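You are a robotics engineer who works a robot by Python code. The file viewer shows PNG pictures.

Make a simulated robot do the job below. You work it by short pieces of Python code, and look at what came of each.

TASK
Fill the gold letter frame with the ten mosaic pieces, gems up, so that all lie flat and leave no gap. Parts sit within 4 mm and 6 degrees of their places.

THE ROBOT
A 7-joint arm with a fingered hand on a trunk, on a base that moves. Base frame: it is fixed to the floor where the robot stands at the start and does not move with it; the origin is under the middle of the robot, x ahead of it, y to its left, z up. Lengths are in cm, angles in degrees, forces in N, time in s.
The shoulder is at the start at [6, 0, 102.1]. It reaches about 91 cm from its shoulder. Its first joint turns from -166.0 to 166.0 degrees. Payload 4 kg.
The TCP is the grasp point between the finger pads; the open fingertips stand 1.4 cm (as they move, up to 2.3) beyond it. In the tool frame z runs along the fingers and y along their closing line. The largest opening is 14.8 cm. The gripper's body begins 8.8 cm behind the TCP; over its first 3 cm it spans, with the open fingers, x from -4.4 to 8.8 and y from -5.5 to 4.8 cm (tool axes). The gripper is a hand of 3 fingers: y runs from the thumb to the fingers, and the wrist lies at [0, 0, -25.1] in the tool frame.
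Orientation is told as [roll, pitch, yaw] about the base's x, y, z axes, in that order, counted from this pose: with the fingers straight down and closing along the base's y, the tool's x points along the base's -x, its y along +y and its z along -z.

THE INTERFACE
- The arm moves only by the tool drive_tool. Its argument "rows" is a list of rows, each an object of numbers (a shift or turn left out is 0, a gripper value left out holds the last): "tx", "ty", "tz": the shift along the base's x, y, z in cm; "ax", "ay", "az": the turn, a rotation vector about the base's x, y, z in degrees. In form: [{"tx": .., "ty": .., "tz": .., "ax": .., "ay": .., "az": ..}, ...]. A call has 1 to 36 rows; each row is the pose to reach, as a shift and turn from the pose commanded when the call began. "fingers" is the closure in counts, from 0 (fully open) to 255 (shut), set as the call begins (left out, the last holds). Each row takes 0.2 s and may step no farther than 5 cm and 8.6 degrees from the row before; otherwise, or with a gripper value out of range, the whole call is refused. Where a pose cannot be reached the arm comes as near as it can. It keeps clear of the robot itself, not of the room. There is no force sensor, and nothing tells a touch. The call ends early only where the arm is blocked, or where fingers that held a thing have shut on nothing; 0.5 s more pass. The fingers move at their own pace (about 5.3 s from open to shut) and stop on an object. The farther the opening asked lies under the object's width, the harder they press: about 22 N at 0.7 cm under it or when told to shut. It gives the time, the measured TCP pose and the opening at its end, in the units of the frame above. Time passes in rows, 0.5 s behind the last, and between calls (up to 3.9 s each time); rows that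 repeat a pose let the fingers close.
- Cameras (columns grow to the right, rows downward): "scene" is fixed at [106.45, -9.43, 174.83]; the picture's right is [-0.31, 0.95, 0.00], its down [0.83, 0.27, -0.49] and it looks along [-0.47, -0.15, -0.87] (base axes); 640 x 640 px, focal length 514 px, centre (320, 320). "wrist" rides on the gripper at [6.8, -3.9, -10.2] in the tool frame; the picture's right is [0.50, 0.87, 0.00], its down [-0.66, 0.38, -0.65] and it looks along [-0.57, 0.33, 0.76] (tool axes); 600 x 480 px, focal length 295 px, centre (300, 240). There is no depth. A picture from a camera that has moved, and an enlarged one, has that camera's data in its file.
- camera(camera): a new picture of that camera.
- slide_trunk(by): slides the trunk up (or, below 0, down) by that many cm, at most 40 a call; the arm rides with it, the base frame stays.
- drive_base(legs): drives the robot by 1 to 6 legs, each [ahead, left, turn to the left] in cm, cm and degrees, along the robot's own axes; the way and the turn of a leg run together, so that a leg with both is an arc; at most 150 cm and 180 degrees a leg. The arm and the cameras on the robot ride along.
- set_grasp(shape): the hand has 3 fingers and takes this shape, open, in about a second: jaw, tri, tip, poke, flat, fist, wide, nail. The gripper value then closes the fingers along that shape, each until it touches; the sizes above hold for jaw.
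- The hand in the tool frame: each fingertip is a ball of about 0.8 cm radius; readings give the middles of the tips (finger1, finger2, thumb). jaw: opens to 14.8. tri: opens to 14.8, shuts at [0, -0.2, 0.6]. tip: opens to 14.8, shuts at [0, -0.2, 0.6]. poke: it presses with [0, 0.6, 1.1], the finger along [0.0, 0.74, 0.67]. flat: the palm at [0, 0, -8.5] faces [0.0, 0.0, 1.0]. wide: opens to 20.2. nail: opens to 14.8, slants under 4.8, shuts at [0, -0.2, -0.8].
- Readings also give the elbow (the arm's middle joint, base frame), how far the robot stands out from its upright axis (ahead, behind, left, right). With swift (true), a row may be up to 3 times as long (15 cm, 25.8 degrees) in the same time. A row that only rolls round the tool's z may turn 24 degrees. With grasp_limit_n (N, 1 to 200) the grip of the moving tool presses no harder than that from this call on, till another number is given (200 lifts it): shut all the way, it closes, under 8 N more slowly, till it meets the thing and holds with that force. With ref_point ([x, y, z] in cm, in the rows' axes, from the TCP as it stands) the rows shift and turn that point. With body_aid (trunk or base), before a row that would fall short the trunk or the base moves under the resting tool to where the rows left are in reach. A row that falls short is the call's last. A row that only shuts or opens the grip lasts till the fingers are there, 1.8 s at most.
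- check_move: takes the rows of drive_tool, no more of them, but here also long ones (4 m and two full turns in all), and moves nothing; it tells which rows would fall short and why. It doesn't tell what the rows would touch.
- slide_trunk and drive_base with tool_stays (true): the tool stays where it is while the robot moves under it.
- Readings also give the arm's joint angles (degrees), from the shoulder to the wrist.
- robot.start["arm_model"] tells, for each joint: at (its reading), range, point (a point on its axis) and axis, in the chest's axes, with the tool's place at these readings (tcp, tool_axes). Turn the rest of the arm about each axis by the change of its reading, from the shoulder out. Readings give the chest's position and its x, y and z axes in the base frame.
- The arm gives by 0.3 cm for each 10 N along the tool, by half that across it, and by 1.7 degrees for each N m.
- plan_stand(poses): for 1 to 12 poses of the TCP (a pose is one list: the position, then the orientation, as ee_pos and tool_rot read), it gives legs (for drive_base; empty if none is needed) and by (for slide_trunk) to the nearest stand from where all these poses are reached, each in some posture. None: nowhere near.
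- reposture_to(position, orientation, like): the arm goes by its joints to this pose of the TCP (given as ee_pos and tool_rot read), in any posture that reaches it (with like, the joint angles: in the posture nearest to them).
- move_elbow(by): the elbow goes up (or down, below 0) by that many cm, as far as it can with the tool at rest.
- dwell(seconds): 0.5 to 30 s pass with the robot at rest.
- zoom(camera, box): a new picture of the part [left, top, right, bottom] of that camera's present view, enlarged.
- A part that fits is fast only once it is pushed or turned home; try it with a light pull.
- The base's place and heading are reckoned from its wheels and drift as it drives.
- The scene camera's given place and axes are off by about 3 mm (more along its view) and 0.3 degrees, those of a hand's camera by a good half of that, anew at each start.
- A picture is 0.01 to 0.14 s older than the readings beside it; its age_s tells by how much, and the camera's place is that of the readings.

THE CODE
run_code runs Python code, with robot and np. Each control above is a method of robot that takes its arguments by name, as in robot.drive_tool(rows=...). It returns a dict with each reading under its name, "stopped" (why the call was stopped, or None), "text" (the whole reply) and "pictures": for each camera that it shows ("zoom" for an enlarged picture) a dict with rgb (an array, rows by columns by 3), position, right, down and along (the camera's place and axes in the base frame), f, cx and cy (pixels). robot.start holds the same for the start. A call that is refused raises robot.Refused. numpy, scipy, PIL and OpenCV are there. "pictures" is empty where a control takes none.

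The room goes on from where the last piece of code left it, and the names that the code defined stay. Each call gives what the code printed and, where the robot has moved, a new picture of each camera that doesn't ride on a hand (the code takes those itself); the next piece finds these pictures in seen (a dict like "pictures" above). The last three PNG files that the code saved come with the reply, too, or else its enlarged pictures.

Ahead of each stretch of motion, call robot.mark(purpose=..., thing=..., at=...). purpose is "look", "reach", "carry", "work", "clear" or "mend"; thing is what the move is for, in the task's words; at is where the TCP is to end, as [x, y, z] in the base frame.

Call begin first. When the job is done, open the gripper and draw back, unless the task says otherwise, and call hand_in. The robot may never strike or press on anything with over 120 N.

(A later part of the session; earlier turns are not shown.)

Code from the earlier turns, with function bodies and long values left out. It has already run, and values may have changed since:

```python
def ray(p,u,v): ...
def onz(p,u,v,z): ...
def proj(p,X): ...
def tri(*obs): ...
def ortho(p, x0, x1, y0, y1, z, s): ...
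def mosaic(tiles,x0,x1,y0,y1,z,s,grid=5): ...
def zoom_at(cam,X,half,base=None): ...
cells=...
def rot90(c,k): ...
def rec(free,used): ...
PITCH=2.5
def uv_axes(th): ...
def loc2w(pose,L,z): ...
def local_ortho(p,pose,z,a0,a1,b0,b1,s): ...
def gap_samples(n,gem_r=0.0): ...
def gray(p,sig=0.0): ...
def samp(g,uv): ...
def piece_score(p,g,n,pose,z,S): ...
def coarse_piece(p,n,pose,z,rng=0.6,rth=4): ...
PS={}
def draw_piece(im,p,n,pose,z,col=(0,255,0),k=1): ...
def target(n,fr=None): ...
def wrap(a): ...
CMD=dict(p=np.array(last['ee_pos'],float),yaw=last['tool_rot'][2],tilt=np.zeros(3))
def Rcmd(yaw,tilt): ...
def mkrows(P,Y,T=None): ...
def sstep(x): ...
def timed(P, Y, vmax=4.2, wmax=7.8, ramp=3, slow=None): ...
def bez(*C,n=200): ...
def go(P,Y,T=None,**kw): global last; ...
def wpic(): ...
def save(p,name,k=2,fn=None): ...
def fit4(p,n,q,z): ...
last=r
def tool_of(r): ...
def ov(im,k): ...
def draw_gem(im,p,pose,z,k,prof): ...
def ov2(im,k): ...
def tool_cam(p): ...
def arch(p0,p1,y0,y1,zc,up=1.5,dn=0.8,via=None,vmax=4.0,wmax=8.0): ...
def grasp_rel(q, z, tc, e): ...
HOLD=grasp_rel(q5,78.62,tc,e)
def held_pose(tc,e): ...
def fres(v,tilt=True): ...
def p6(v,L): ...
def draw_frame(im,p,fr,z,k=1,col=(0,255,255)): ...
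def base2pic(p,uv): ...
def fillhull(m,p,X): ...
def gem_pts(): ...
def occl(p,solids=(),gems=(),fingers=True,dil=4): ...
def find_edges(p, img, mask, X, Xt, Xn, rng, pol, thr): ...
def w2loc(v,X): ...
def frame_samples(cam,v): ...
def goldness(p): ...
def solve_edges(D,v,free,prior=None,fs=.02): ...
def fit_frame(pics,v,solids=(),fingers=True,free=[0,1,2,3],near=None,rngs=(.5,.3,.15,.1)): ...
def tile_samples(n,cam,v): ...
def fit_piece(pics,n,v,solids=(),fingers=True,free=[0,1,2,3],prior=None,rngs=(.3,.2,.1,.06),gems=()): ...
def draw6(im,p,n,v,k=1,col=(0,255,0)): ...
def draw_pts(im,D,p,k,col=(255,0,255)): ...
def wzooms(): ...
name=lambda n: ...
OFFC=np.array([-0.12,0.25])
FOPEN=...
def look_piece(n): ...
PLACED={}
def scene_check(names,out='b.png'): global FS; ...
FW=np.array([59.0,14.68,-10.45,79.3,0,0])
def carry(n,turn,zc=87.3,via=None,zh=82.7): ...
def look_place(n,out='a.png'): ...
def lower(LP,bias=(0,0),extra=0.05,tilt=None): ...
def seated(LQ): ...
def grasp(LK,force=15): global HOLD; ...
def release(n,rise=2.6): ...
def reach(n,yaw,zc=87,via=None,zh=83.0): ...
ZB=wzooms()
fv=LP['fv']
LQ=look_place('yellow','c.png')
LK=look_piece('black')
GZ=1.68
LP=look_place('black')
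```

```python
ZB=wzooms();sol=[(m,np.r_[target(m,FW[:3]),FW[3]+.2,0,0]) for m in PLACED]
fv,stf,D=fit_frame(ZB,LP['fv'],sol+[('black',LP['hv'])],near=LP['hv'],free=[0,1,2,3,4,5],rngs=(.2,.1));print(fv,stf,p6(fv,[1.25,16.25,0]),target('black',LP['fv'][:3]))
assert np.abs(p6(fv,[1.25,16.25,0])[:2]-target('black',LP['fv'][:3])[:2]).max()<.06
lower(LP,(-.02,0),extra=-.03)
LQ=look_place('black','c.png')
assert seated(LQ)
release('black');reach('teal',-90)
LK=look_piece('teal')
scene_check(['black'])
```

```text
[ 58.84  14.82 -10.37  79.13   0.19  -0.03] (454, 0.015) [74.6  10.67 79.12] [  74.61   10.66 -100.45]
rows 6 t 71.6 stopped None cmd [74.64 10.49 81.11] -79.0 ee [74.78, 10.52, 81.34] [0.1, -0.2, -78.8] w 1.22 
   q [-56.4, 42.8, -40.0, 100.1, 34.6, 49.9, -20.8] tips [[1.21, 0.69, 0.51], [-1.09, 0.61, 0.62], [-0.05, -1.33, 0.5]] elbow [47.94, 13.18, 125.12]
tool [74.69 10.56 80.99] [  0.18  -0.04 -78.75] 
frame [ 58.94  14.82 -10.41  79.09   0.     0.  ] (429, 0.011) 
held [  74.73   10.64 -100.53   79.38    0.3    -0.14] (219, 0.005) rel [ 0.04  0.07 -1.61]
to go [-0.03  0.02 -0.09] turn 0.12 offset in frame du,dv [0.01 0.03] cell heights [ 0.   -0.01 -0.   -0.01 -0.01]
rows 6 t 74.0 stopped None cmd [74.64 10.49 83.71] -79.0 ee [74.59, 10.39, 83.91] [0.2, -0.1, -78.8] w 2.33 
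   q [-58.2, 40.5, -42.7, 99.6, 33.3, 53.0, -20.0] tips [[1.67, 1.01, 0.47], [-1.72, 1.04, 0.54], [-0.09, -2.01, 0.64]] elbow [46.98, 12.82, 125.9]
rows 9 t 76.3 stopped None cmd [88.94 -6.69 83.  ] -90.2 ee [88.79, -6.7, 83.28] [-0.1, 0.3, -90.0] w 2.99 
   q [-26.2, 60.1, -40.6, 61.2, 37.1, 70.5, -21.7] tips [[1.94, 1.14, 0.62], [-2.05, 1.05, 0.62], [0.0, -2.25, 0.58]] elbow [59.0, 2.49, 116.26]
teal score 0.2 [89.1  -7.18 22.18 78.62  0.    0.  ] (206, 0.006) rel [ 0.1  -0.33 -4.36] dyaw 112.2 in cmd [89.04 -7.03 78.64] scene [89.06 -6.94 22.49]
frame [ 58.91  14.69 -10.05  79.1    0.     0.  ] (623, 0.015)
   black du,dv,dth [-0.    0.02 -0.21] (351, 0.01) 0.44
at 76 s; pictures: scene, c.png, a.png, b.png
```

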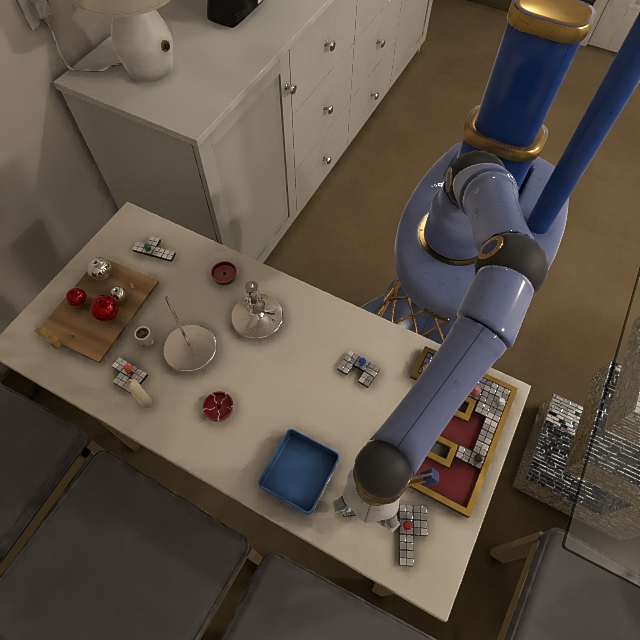

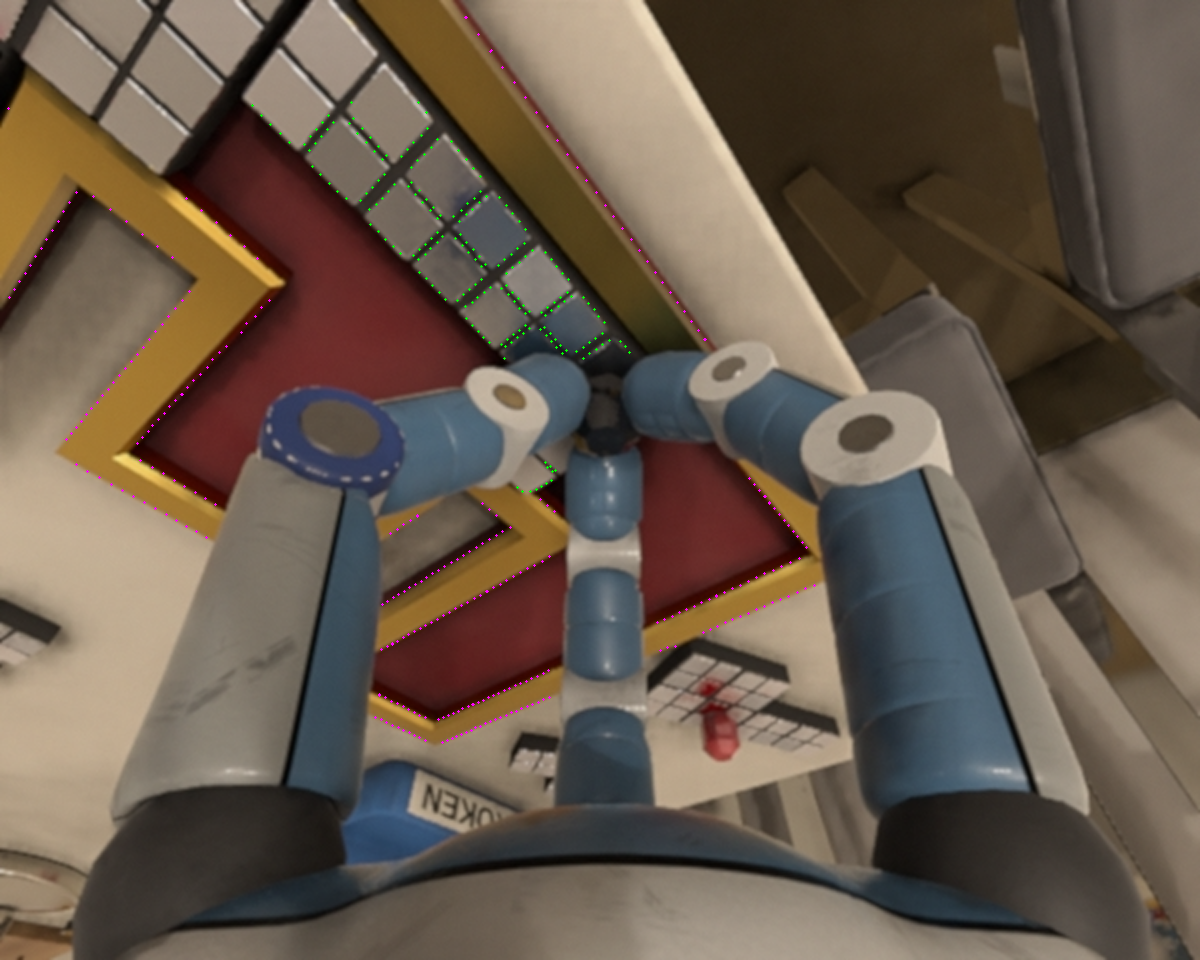

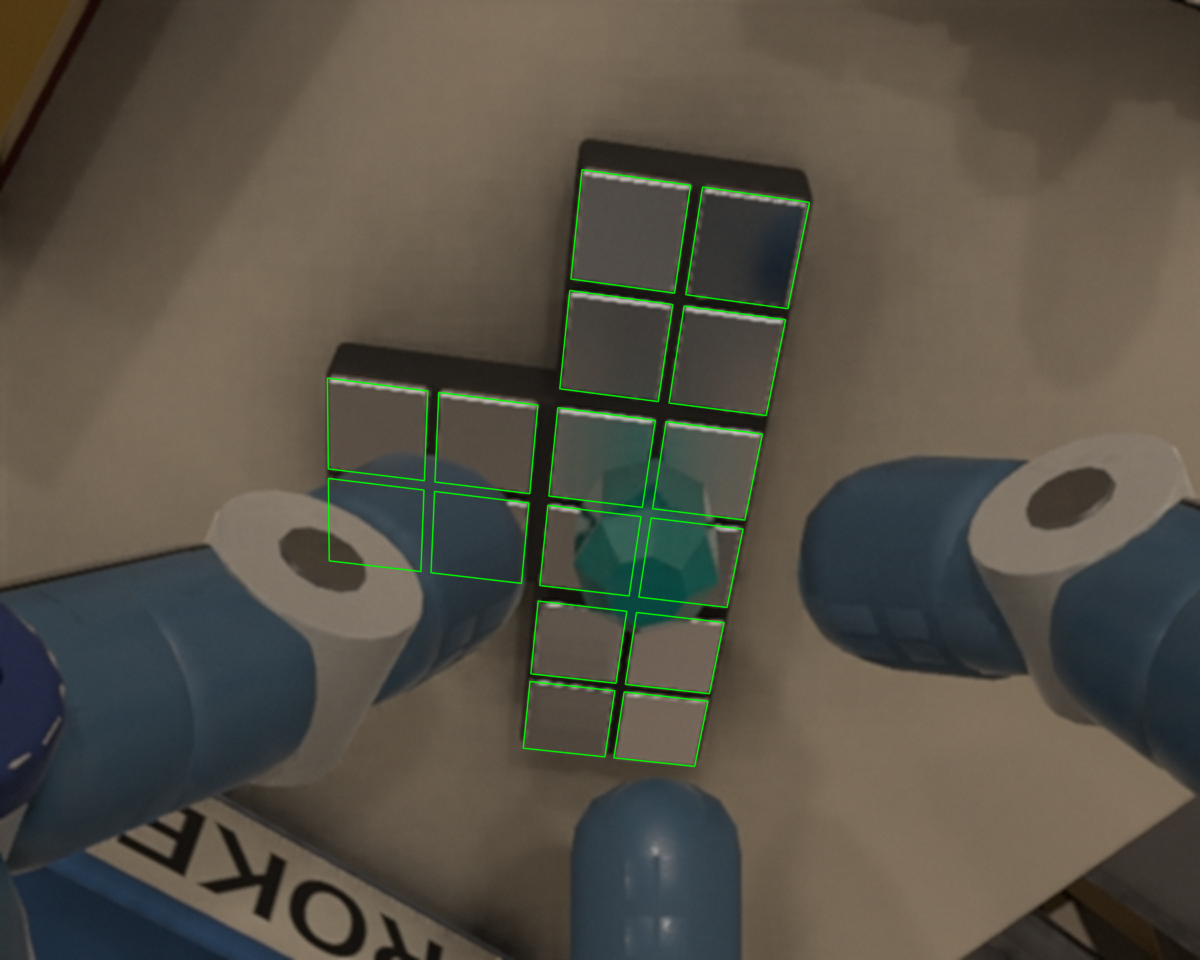

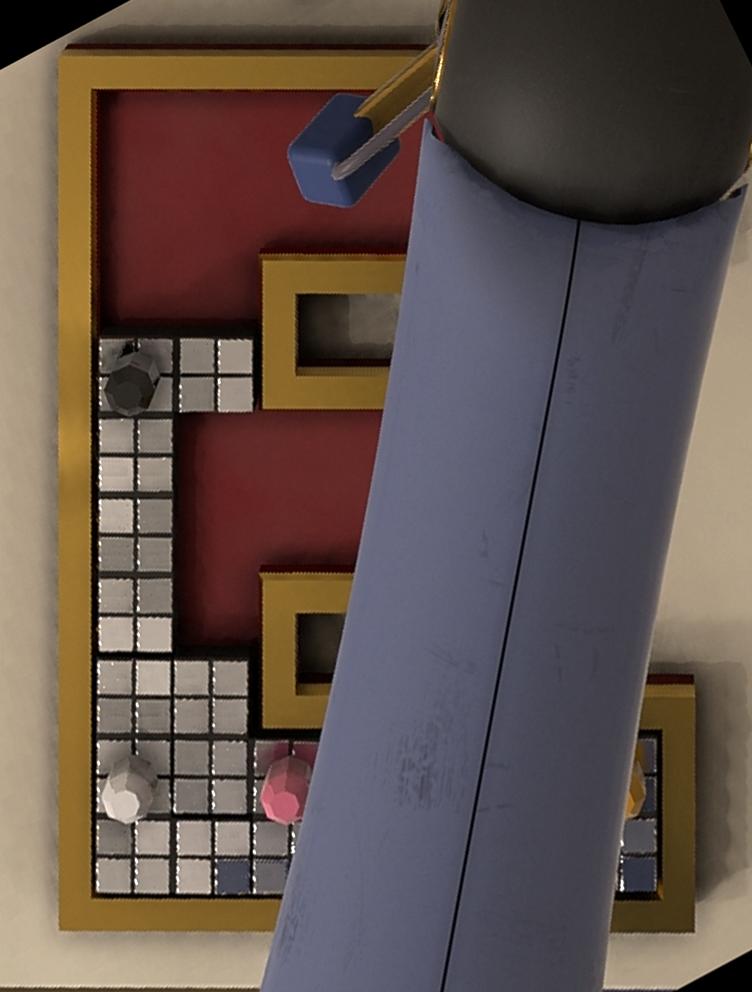

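```python
FW=np.array([58.93,14.78,-10.42,79.15,0,0]);OFFT=np.array([-.08,-.08]);GZ=1.7
grasp(LK,force=20);carry('teal',57)
LP=look_place('teal')
```

```text
rows 4 t 77.4 stopped None cmd [89.04 -7.03 80.29] -90.5 ee [89.06, -7.21, 80.66] [0.0, 0.2, -90.5] w 3.01 
   q [-25.3, 62.4, -39.5, 61.4, 37.7, 67.9, -21.9] tips [[1.94, 1.14, 0.62], [-2.05, 1.05, 0.62], [0.0, -2.25, 0.58]] elbow [59.35, 2.43, 115.09]
at gem 0.14 (156, 0.006) [-0.02  0.13  0.06] 112.57326769306445
rows 4 t 78.7 stopped None cmd [89.02 -6.9  80.34] -90.5 ee [89.19, -7.06, 80.46] [0.0, 0.2, -90.5] w 1.21 
   q [-25.5, 62.4, -39.4, 61.3, 37.7, 67.9, -21.7] tips [[1.17, 0.67, 0.43], [-1.15, 0.66, 0.44], [0.01, -1.24, 0.55]] elbow [59.62, 2.51, 115.19]
rows 12 t 81.6 stopped None cmd [69.24  8.98 82.7 ] -32.9 ee [69.37, 9.08, 82.94] [-0.1, -0.1, -33.2] w 1.21 
   q [-54.3, 31.2, -33.0, 112.7, 24.3, 42.9, -60.4] tips [[1.12, 0.68, 0.57], [-1.15, 0.66, 0.44], [-0.01, -1.09, 0.56]] elbow [44.91, 9.44, 129.36]
tool [69.21  9.07 82.65] [ -0.01  -0.07 -33.17] 
frame [ 58.86  14.81 -10.47  79.17   0.     0.  ] (426, 0.015) 
held [69.34  9.21 79.03 81.11  0.18  0.15] (112, 0.007) rel [ 0.13  0.14 -1.54]
   neighbour white [-0.06  0.01] -0.06 (190, 0.006)
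   neighbour pink [-0.16 -0.02] -0.25 (145, 0.009)
   neighbour black [-0.02  0.08] -0.09 (190, 0.007)
to go [-0.09 -0.13 -1.73] turn 0.5 offset in frame du,dv [-0.15  0.07] cell heights [ 0.    0.01 -0.01 -0.01]
at 82 s; pictures: scene, a.png
```

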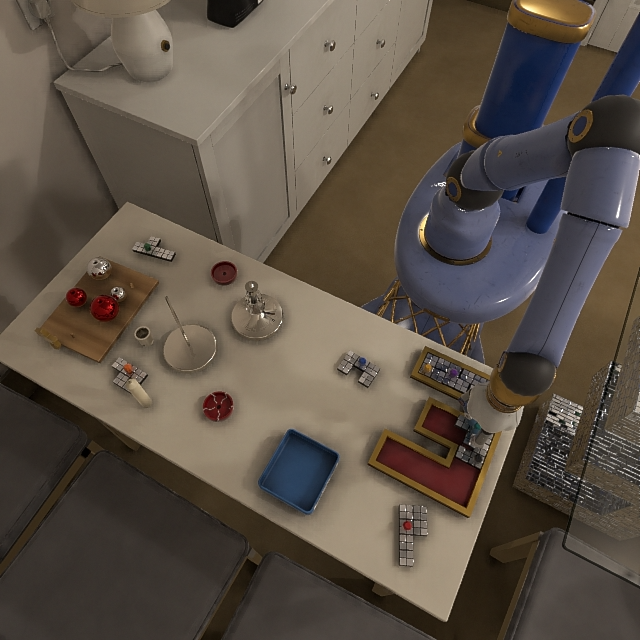

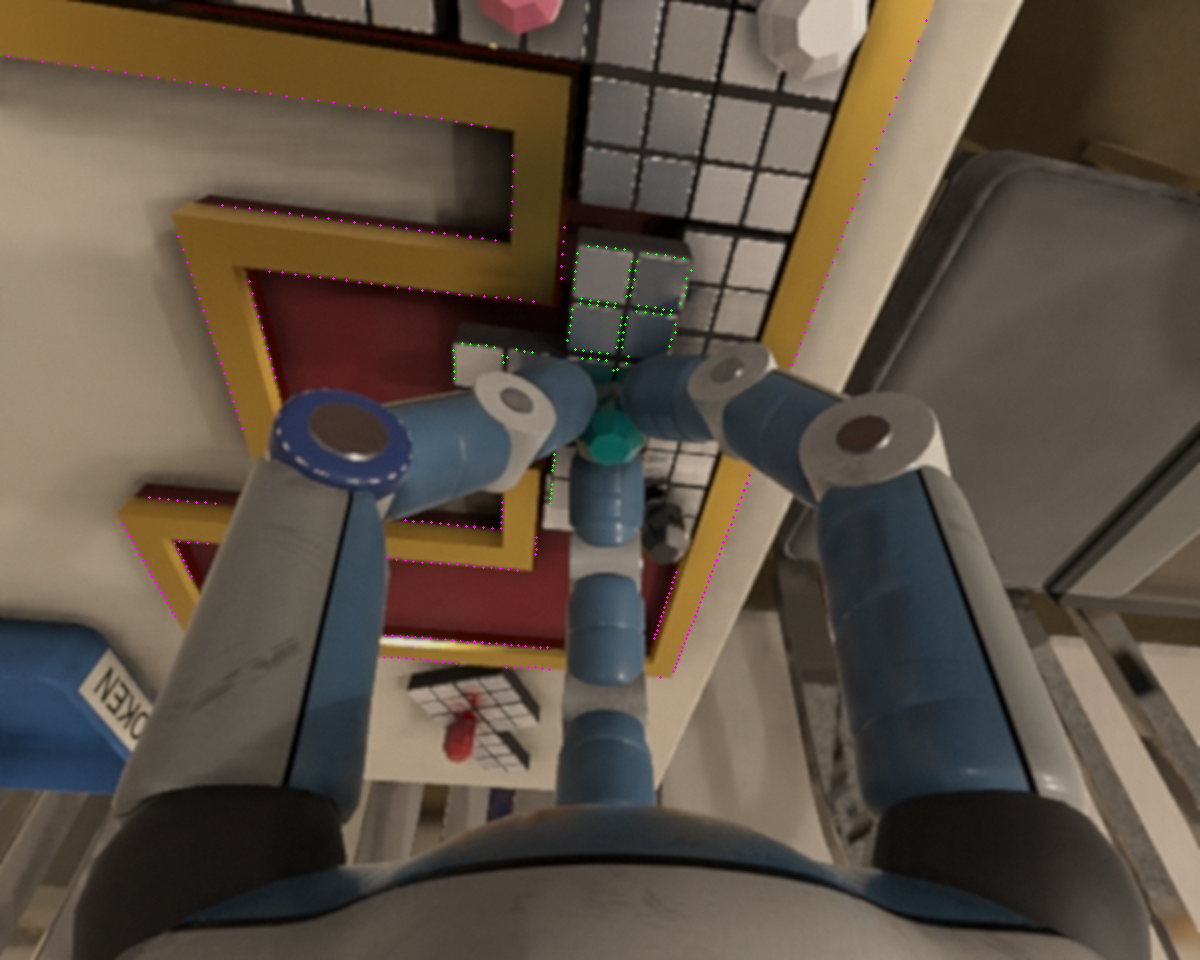

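```python
lower(LP,(.02,.02),extra=-.03)
LQ=look_place('teal','c.png')
assert seated(LQ)
release('teal');reach('blue',7)
LK=look_piece('blue')
scene_check(['white','pink','purple','yellow','black','teal'])
```

```text
rows 6 t 83.2 stopped None cmd [69.16  8.82 81.  ] -32.4 ee [69.3, 8.79, 81.19] [0.0, -0.1, -32.4] w 1.22 
   q [-52.5, 32.8, -31.2, 113.4, 25.5, 40.4, -62.6] tips [[1.12, 0.68, 0.57], [-1.15, 0.66, 0.44], [-0.01, -1.09, 0.56]] elbow [45.54, 9.22, 128.76]
tool [69.26  8.83 80.92] [  0.03  -0.03 -32.34] 
frame [ 58.95  14.85 -10.42  79.15   0.     0.  ] (433, 0.014) 
held [69.38  8.99 79.22 79.39  0.14  1.24] (111, 0.005) rel [ 0.12  0.15 -1.54]
   neighbour white [-0.06 -0.01] -0.18 (185, 0.006)
   neighbour pink [-0.15 -0.03] -0.23 (173, 0.008)
   neighbour black [-0.01  0.06] 0.0 (253, 0.006)
to go [-0.01  0.13 -0.04] turn 0.36 offset in frame du,dv [0.13 0.04] cell heights [ 0.    0.05 -0.05  0.  ]
rows 6 t 85.7 stopped None cmd [69.16  8.82 83.6 ] -32.4 ee [69.19, 8.75, 83.72] [0.0, -0.1, -32.4] w 2.35 
   q [-53.8, 29.8, -32.8, 112.9, 22.8, 43.6, -60.5] tips [[1.71, 1.02, 0.64], [-1.73, 0.95, 0.54], [-0.07, -2.04, 0.63]] elbow [44.35, 8.41, 129.87]
rows 10 t 88.0 stopped None cmd [ 61.95 -14.66  83.  ] 7.0 ee [61.97, -14.65, 83.17] [-0.1, 0.0, 7.1] w 2.87 
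   q [-19.9, 20.8, -32.0, 128.0, 18.8, 35.5, -133.5] tips [[1.95, 1.06, 0.58], [-1.98, 1.04, 0.62], [0.0, -2.33, 0.59]] elbow [44.0, -2.85, 132.63]
blue score 0.3 [ 61.81 -14.87 -15.58  78.59   0.     0.  ] (270, 0.009) rel [ 0.07 -0.08 -4.18] dyaw -22.7 in cmd [ 62.02 -14.74  78.82] scene [ 62.07 -14.91 -15.25]
frame [ 58.91  14.69 -10.15  79.1    0.     0.  ] (1123, 0.021)
   white du,dv,dth [-0.08 -0.04 -0.2 ] (265, 0.009) 0.39
   pink du,dv,dth [-0.18 -0.06 -0.23] (348, 0.009) 0.38
   purple du,dv,dth [ 0.11 -0.11  0.13] (267, 0.008) 0.25
   yellow du,dv,dth [0.09 0.05 0.07] (185, 0.01) 0.23
   black du,dv,dth [-0.03  0.02 -0.04] (351, 0.01) 0.45
   teal du,dv,dth [ 0.11  0.06 -2.19] (268, 0.01) 0.43
at 88 s; pictures: scene, c.png, a.png, b.png
```

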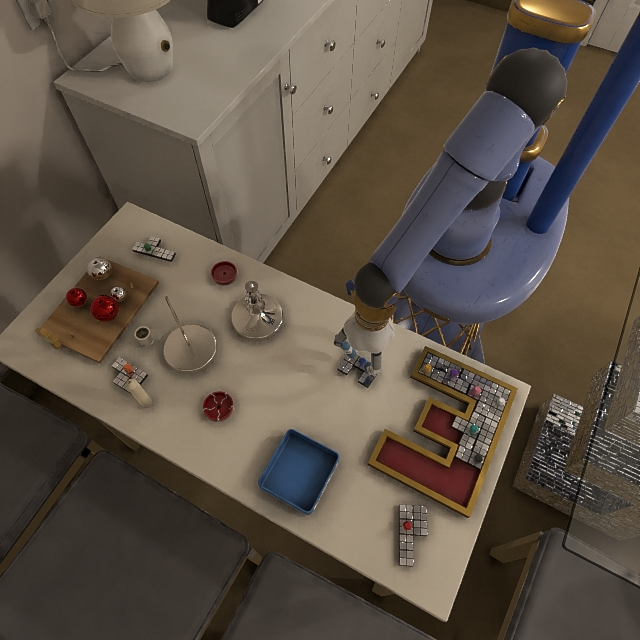

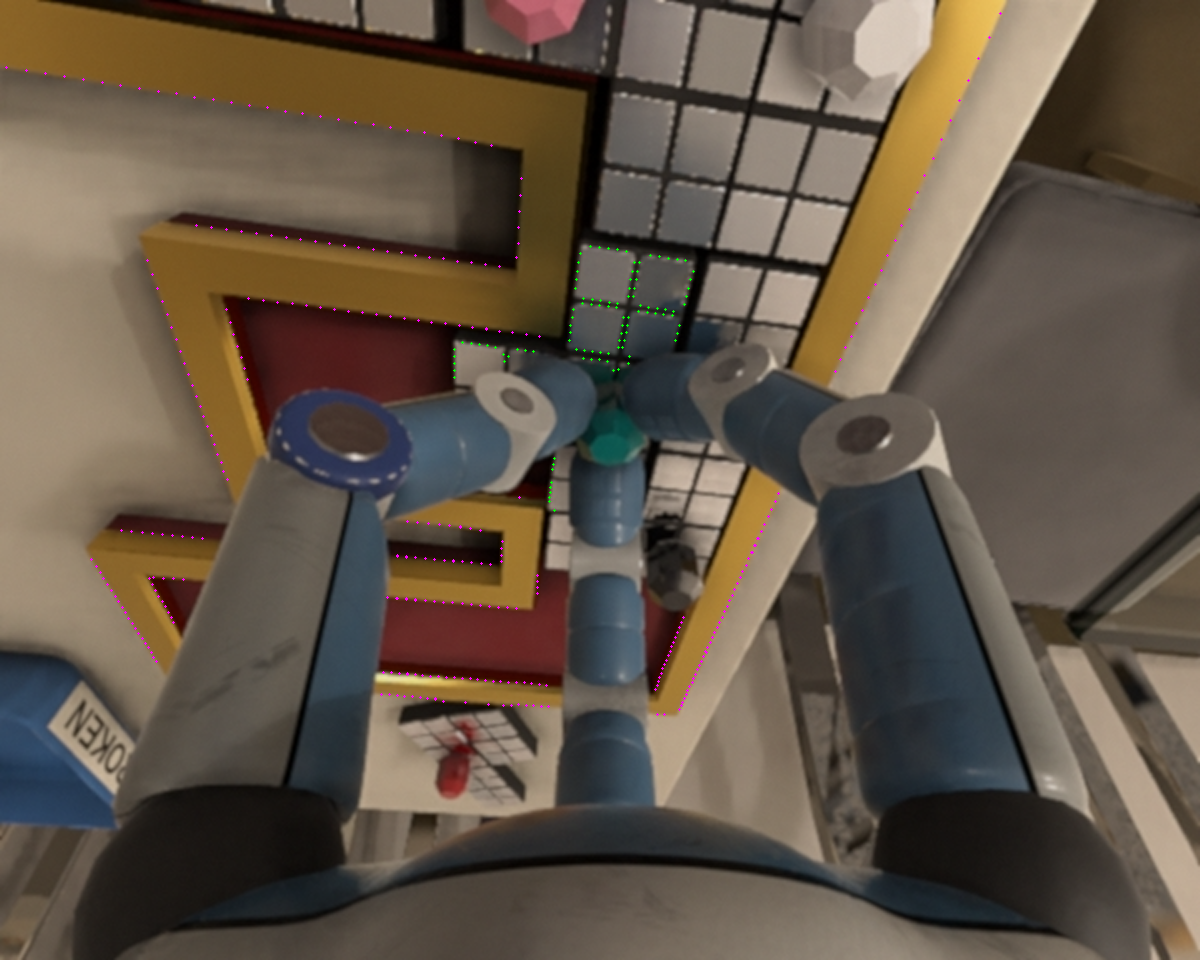

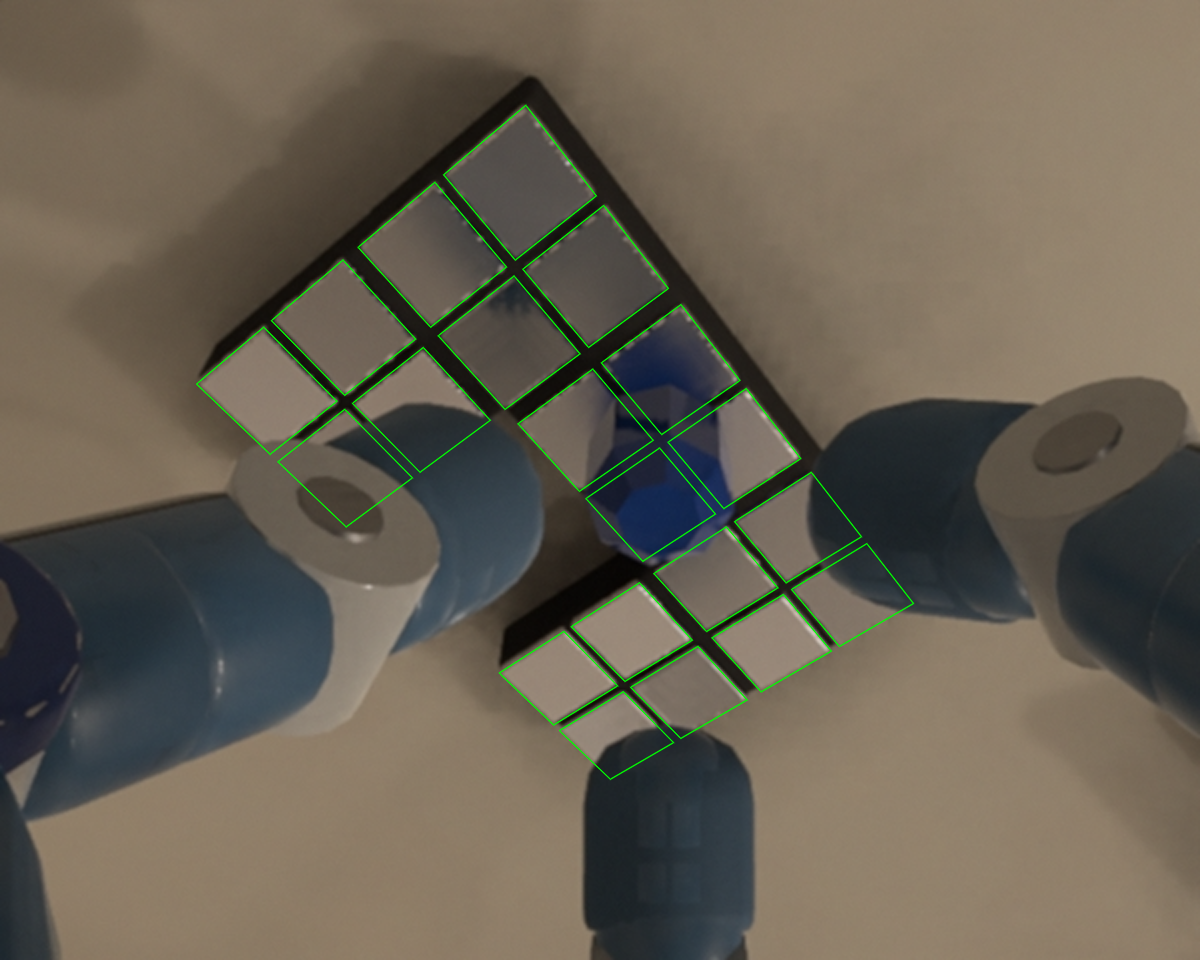

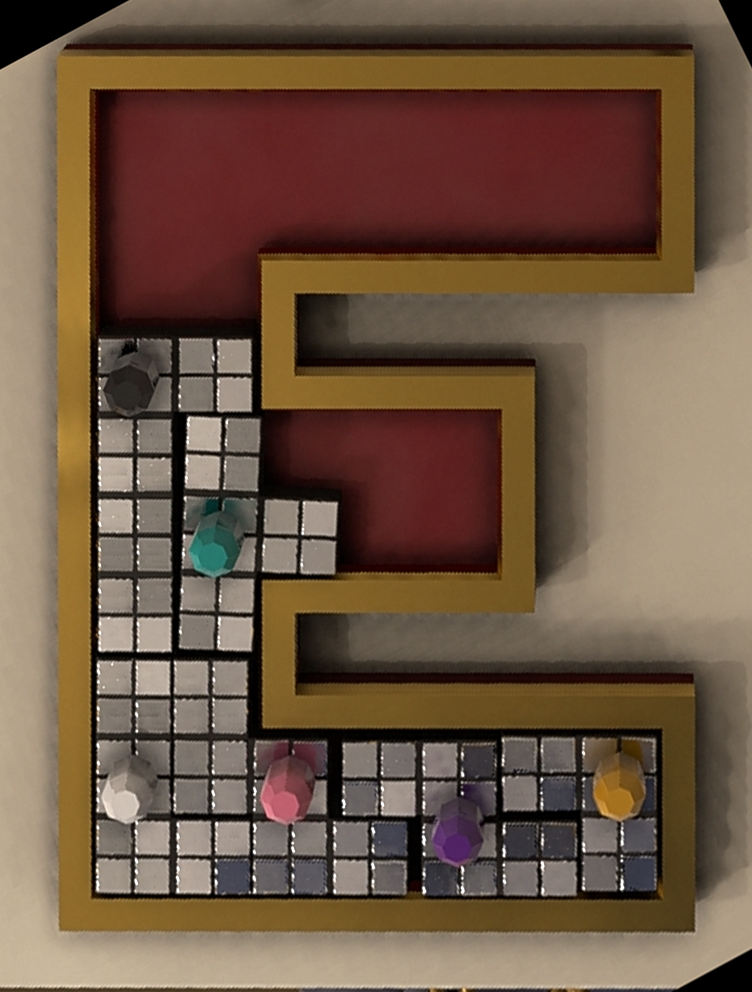

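```python
OFFT=np.array([-.08,-.08]);GZ=1.73
grasp(LK,force=15);carry('blue',-85)
LP=look_place('blue')
```

```text
rows 4 t 89.0 stopped None cmd [ 62.02 -14.74  80.5 ] 6.8 ee [62.1, -14.73, 80.61] [-0.2, 0.0, 7.1] w 2.87 
   q [-16.9, 24.6, -28.8, 128.4, 22.2, 31.6, -136.4] tips [[1.95, 1.06, 0.58], [-1.98, 1.04, 0.62], [0.0, -2.33, 0.59]] elbow [45.9, -2.91, 131.53]
at gem 0.12 (176, 0.007) [-0.09  0.01  0.11] -22.7177694337945
rows 4 t 90.3 stopped None cmd [ 61.93 -14.73  80.61] 6.8 ee [61.94, -14.83, 80.8] [-0.2, 0.0, 7.1] w 1.08 
   q [-17.0, 24.2, -29.0, 128.5, 21.9, 31.8, -136.3] tips [[1.1, 0.64, 0.61], [-1.21, 0.65, 0.63], [-0.01, -1.28, 0.67]] elbow [45.76, -3.24, 131.59]
rows 15 t 93.7 stopped None cmd [79.52  9.63 82.7 ] -77.6 ee [79.46, 9.65, 82.74] [0.2, -0.1, -77.6] w 1.17 
   q [-52.5, 48.3, -42.4, 88.0, 36.2, 58.0, -22.9] tips [[1.1, 0.75, 0.42], [-1.11, 0.69, 0.52], [-0.01, -1.28, 0.67]] elbow [50.56, 12.65, 122.38]
tool [79.57  9.52 82.7 ] [  0.08  -0.13 -77.66] 
frame [ 59.04  14.57 -10.61  79.15   0.     0.  ] (216, 0.014) 
held [  79.67    9.52 -101.32   80.94    0.2    -0.85] (176, 0.006) rel [ 0.09 -0.   -1.76]
   neighbour black [-0.09 -0.04] 0.12 (341, 0.015)
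to go [ 0.02 -0.09 -1.59] turn 0.71 offset in frame du,dv [-0.08 -0.04] cell heights [ 0.    0.03 -0.03  0.02 -0.05]
at 94 s; pictures: scene, a.png
```

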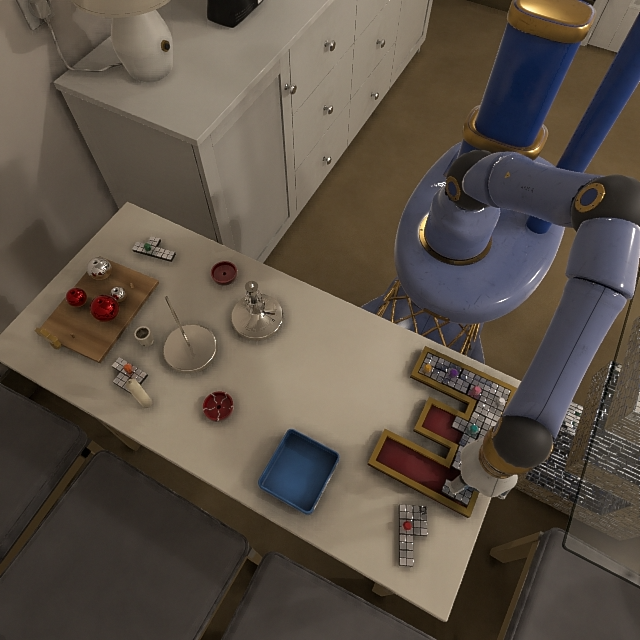

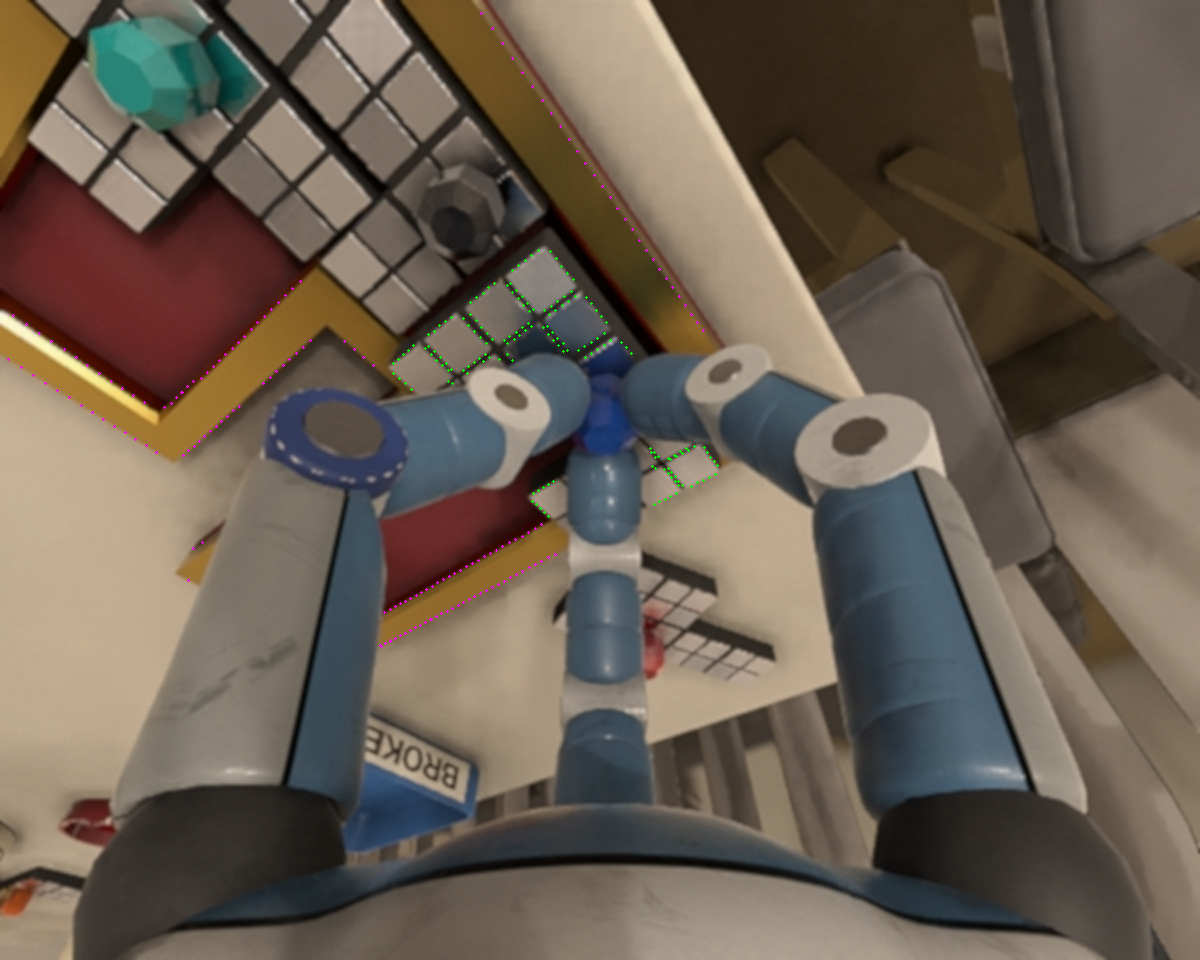

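```python
lower(LP,(-.07,-.02),extra=-.03)
LQ=look_place('blue','c.png')
assert seated(LQ)
OFFC=np.array([-.05,.1])
release('blue');reach('red',-98,zc=86.3)
LK=look_piece('red')
```

```text
rows 6 t 95.0 stopped None cmd [79.54  9.61 81.14] -76.9 ee [79.52, 9.64, 81.45] [0.1, -0.1, -77.3] w 1.2 
   q [-51.8, 49.5, -41.3, 88.4, 36.8, 56.3, -23.8] tips [[1.1, 0.75, 0.42], [-1.11, 0.69, 0.52], [-0.01, -1.28, 0.49]] elbow [50.9, 13.07, 121.87]
tool [79.59  9.6  81.19] [  0.07  -0.14 -77.21] 
frame [ 59.07  14.72 -10.83  79.16   0.     0.  ] (215, 0.013) 
held [  79.66    9.6  -100.6    79.46   -0.1    -0.04] (169, 0.006) rel [ 0.07 -0.01 -1.73]
   neighbour black [-0.11 -0.02] 0.23 (279, 0.008)
to go [ 0.04 -0.1  -0.09] turn -0.24 offset in frame du,dv [-0.09 -0.06] cell heights [ 0.    0.   -0.    0.01  0.  ]
rows 6 t 97.4 stopped None cmd [79.54  9.61 83.74] -76.9 ee [79.6, 9.45, 83.72] [0.2, -0.2, -77.1] w 2.36 
   q [-52.3, 47.3, -42.2, 87.6, 35.0, 58.8, -22.7] tips [[1.74, 0.94, 0.6], [-1.66, 0.83, 0.59], [-0.04, -2.04, 0.57]] elbow [50.18, 12.7, 122.89]
rows 7 t 99.3 stopped None cmd [89.8   1.17 83.  ] -98.7 ee [89.92, 1.26, 83.02] [-0.1, 0.0, -98.5] w 3.08 
   q [-33.6, 63.0, -43.5, 57.1, 40.0, 72.8, -5.7] tips [[1.94, 1.13, 0.58], [-2.02, 1.13, 0.56], [0.0, -2.33, 0.63]] elbow [58.63, 6.73, 115.44]
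red score 0.1 [89.95  0.84 13.69 78.71  0.    0.  ] (244, 0.006) rel [-0.01 -0.22 -4.14] dyaw 112.2 in cmd [89.79  0.95 78.86] scene [89.85  1.07 13.95]
at 99 s; pictures: scene, c.png, a.png
```

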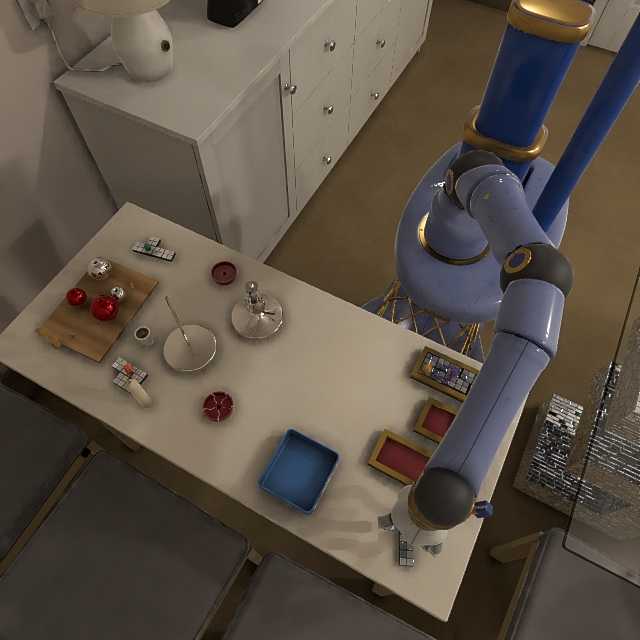

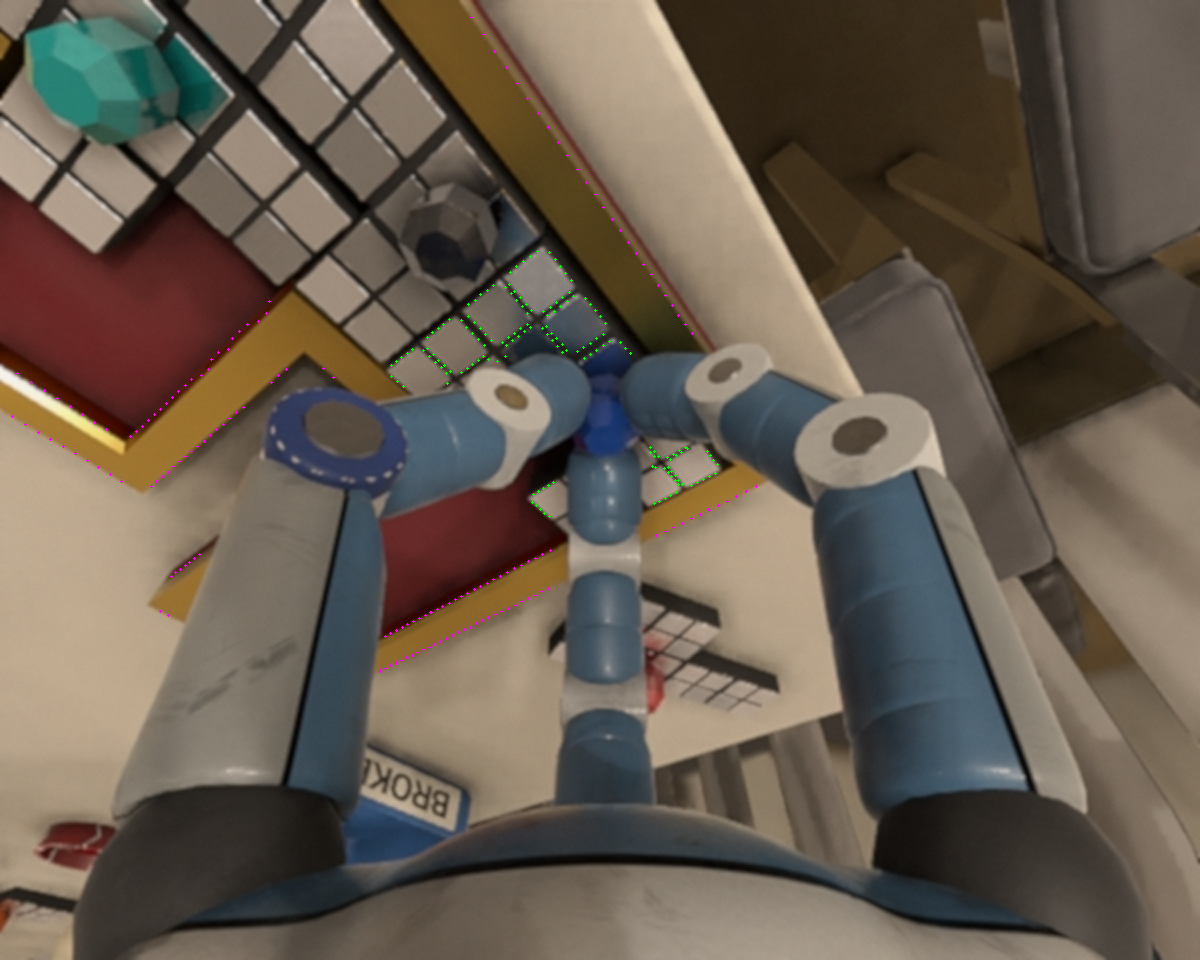

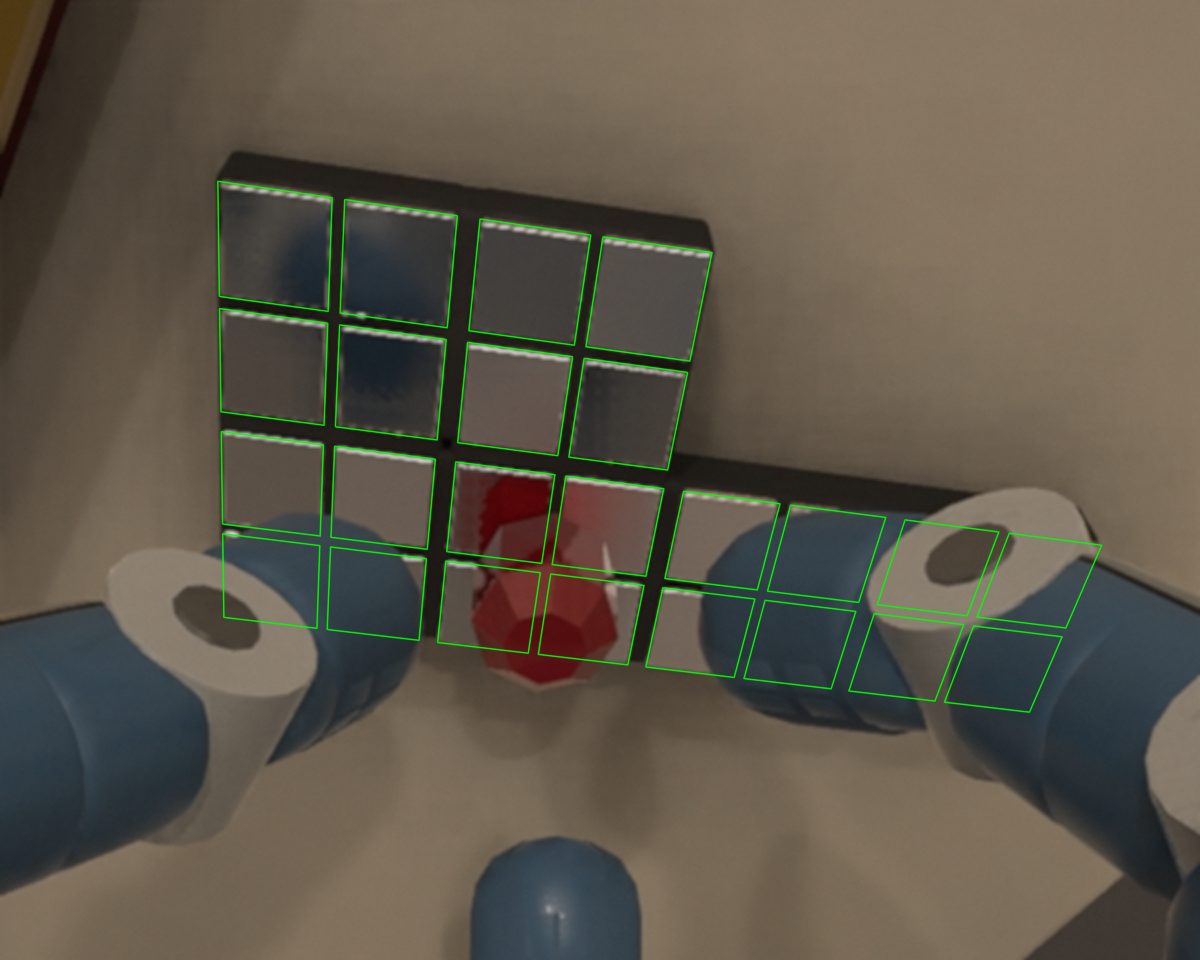

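```python
PLACED['blue']=np.zeros(3)
def grasp(LK,force=15):
    n=LK['n'];p0=CMD['p'].copy();G=LK['G']+[0,0,GZ-1.63-.03];y0=CMD['yaw']
    P=[np.r_[p0[:2]+(G-p0)[:2]*a,p0[2]+(G-p0)[2]*b] for a,b in((.6,.25),(1,.62),(1,.9),(1,1))]
    r=go(P,[y0+(LK['yaw']-y0)*a for a in(.6,1,1,1)])
    W=wpic();tc,Rt,e=tool_cam(W)
    q0=np.r_[tc[:2],e[2]+LK['dth']];z0=tc[2]-GZ
    Wz=zoom_at('wrist',loc2w(q0,np.mean(cells[n],0)*PITCH,z0),110,W)
    q,s=coarse_piece(Wz,n,q0,z0,.36,2)
    v,st,D=fit_piece([Wz],n,[*q,z0,0,0],fingers=FOPEN,rngs=(.2,.1,.06))
    d=v[[0,1,3]]-tc+[0,0,GZ];print('at gem',round(s,2),st,d,wrap(v[2]-e[2]))
    if r['stopped'] or st[0]<90 or st[1]>.015 or np.abs(d).max()>.5:
        save(Wz,'a.png',2,lambda im,k:draw6(im,Wz,n,v,k));raise RuntimeError('piece not where expected')
    r=go([CMD['p']+d]*4,[CMD['yaw']]*4,fingers=255,grasp_limit_n=force)
    global HOLD
    HOLD=dict(n=n,d=np.array([-.02,.08,-GZ+.03]),dth=v[2]-e[2])
    assert 0.8<r['width']<1.9 and not r['stopped']
grasp(LK,force=15);carry('red',66,zc=86,zh=82.6)
LP=look_place('red')
```

```text
rows 4 t 100.5 stopped None cmd [89.79  0.95 80.56] -99.0 ee [89.83, 0.89, 80.57] [-0.1, 0.1, -99.0] w 3.08 
   q [-33.3, 64.6, -42.5, 58.2, 40.5, 70.1, -5.9] tips [[1.94, 1.13, 0.58], [-2.02, 1.13, 0.56], [0.0, -2.33, 0.63]] elbow [58.79, 6.74, 114.42]
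at gem 0.13 (231, 0.006) [ 0.02  0.02 -0.02] 112.62243454327643
rows 4 t 102.4 stopped None cmd [89.81  0.97 80.54] -99.0 ee [90.0, 0.95, 80.6] [-0.1, 0.1, -99.0] w 1.24 
   q [-33.2, 64.8, -42.5, 57.8, 40.5, 70.3, -5.7] tips [[1.05, 0.62, 0.47], [-1.24, 0.61, 0.5], [0.0, -1.37, 0.52]] elbow [59.06, 6.7, 114.36]
rows 13 t 105.4 stopped None cmd [79.72 -3.12 82.6 ] -32.9 ee [79.69, -3.36, 82.75] [0.2, -0.1, -33.1] w 1.23 
   q [-33.3, 43.1, -33.1, 91.9, 27.9, 53.3, -77.2] tips [[1.05, 0.62, 0.47], [-1.24, 0.61, 0.5], [0.0, -1.37, 0.52]] elbow [52.99, 4.62, 124.35]
tool [79.66 -3.28 82.48] [  0.14   0.1  -33.15] 
frame [ 58.93  14.85 -10.6   79.18   0.     0.  ] (202, 0.009) 
held [79.75 -3.22 78.47 80.83  1.04  0.29] (197, 0.007) rel [ 0.09  0.05 -1.64]
to go [ 0.    0.17 -1.46] turn 0.93 offset in frame du,dv [0.16 0.03] cell heights [ 0.    0.04  0.08 -0.04  0.02 -0.02]
at 105 s; pictures: scene, a.png
```

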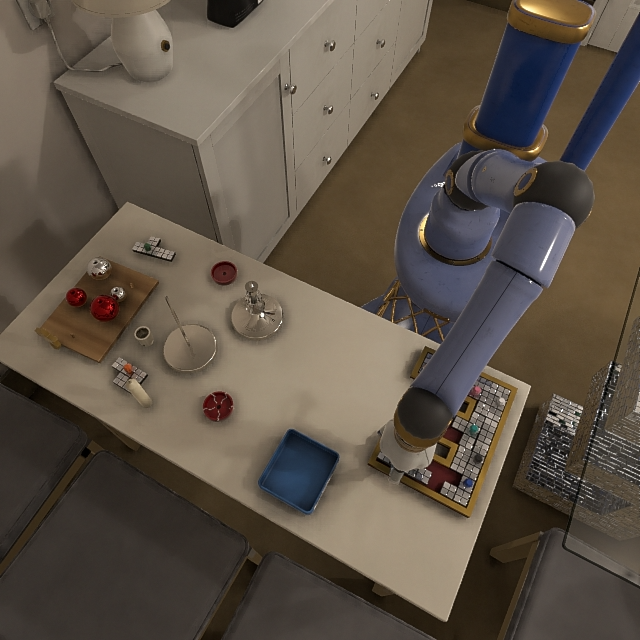

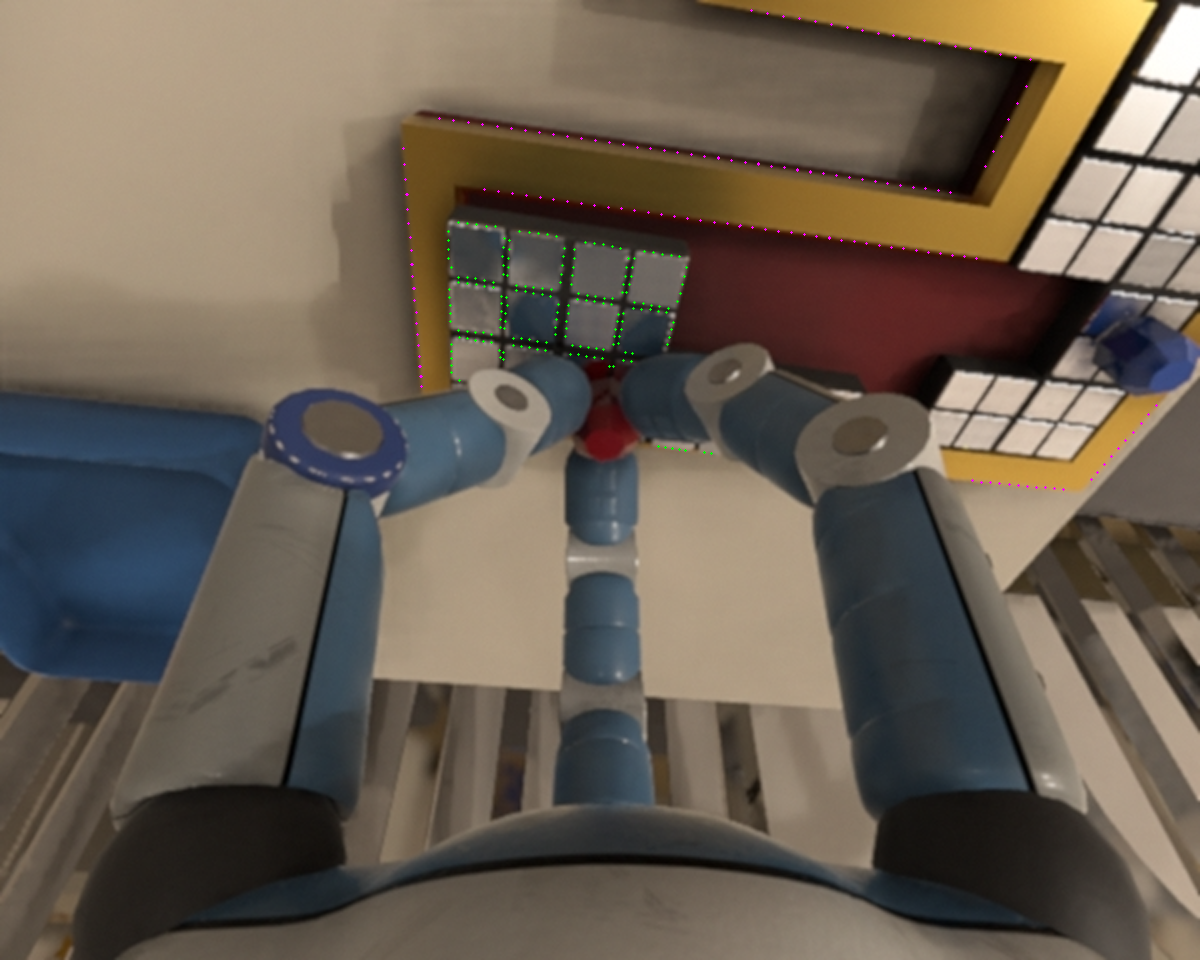

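```python
lower(LP,(.05,.03),extra=-.03)
LQ=look_place('red','c.png')
print(seated(LQ))
print(last['text'])
```

```text
rows 6 t 106.8 stopped None cmd [79.74 -3.01 81.17] -32.0 ee [79.8, -3.17, 81.2] [0.2, 0.0, -32.1] w 1.23 
   q [-33.5, 44.9, -33.3, 92.1, 29.7, 52.0, -79.2] tips [[1.12, 0.77, 0.48], [-1.24, 0.61, 0.5], [0.0, -1.37, 0.52]] elbow [53.59, 4.84, 123.88]
tool [79.71 -3.13 81.04] [  0.16   0.11 -32.14] 
frame [ 58.87  14.86 -10.51  79.22   0.     0.  ] (215, 0.009) 
held [79.8  -3.09 79.27 79.4   0.22  0.58] (196, 0.006) rel [ 0.09  0.04 -1.64]
to go [-0.08  0.09  0.02] turn 0.22 offset in frame du,dv [0.08 0.09] cell heights [ 0.    0.    0.01 -0.    0.03  0.02]
True
t: 106.8
ee_pos: [79.8, -3.17, 81.2]
tool_rot: [0.2, 0.0, -32.1]
width: 1.23
shape: jaw
fingertips: [[1.12, 0.77, 0.48], [-1.24, 0.61, 0.5], [0.0, -1.37, 0.52]]
joint angles: [-33.5, 44.9, -33.3, 92.1, 29.7, 52.0, -79.2]
elbow: [53.59, 4.84, 123.88]
joints allow a turn about the tool's z of: [270.0, -150.0]
trunk travel left (down, up): [-45.6, 13.4]
robot x, y, heading: [23.06, -2.39, -10.5]
stands out: [61.8, 34.5, 30.5, 27.8]
chest position: [23.01, -2.16, 102.03]
chest axes: [[0.983, -0.1838, -0.0002], [0.1838, 0.983, -0.0001], [0.0002, 0.0001, 1.0]]
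at 107 s; pictures: scene, c.png
```

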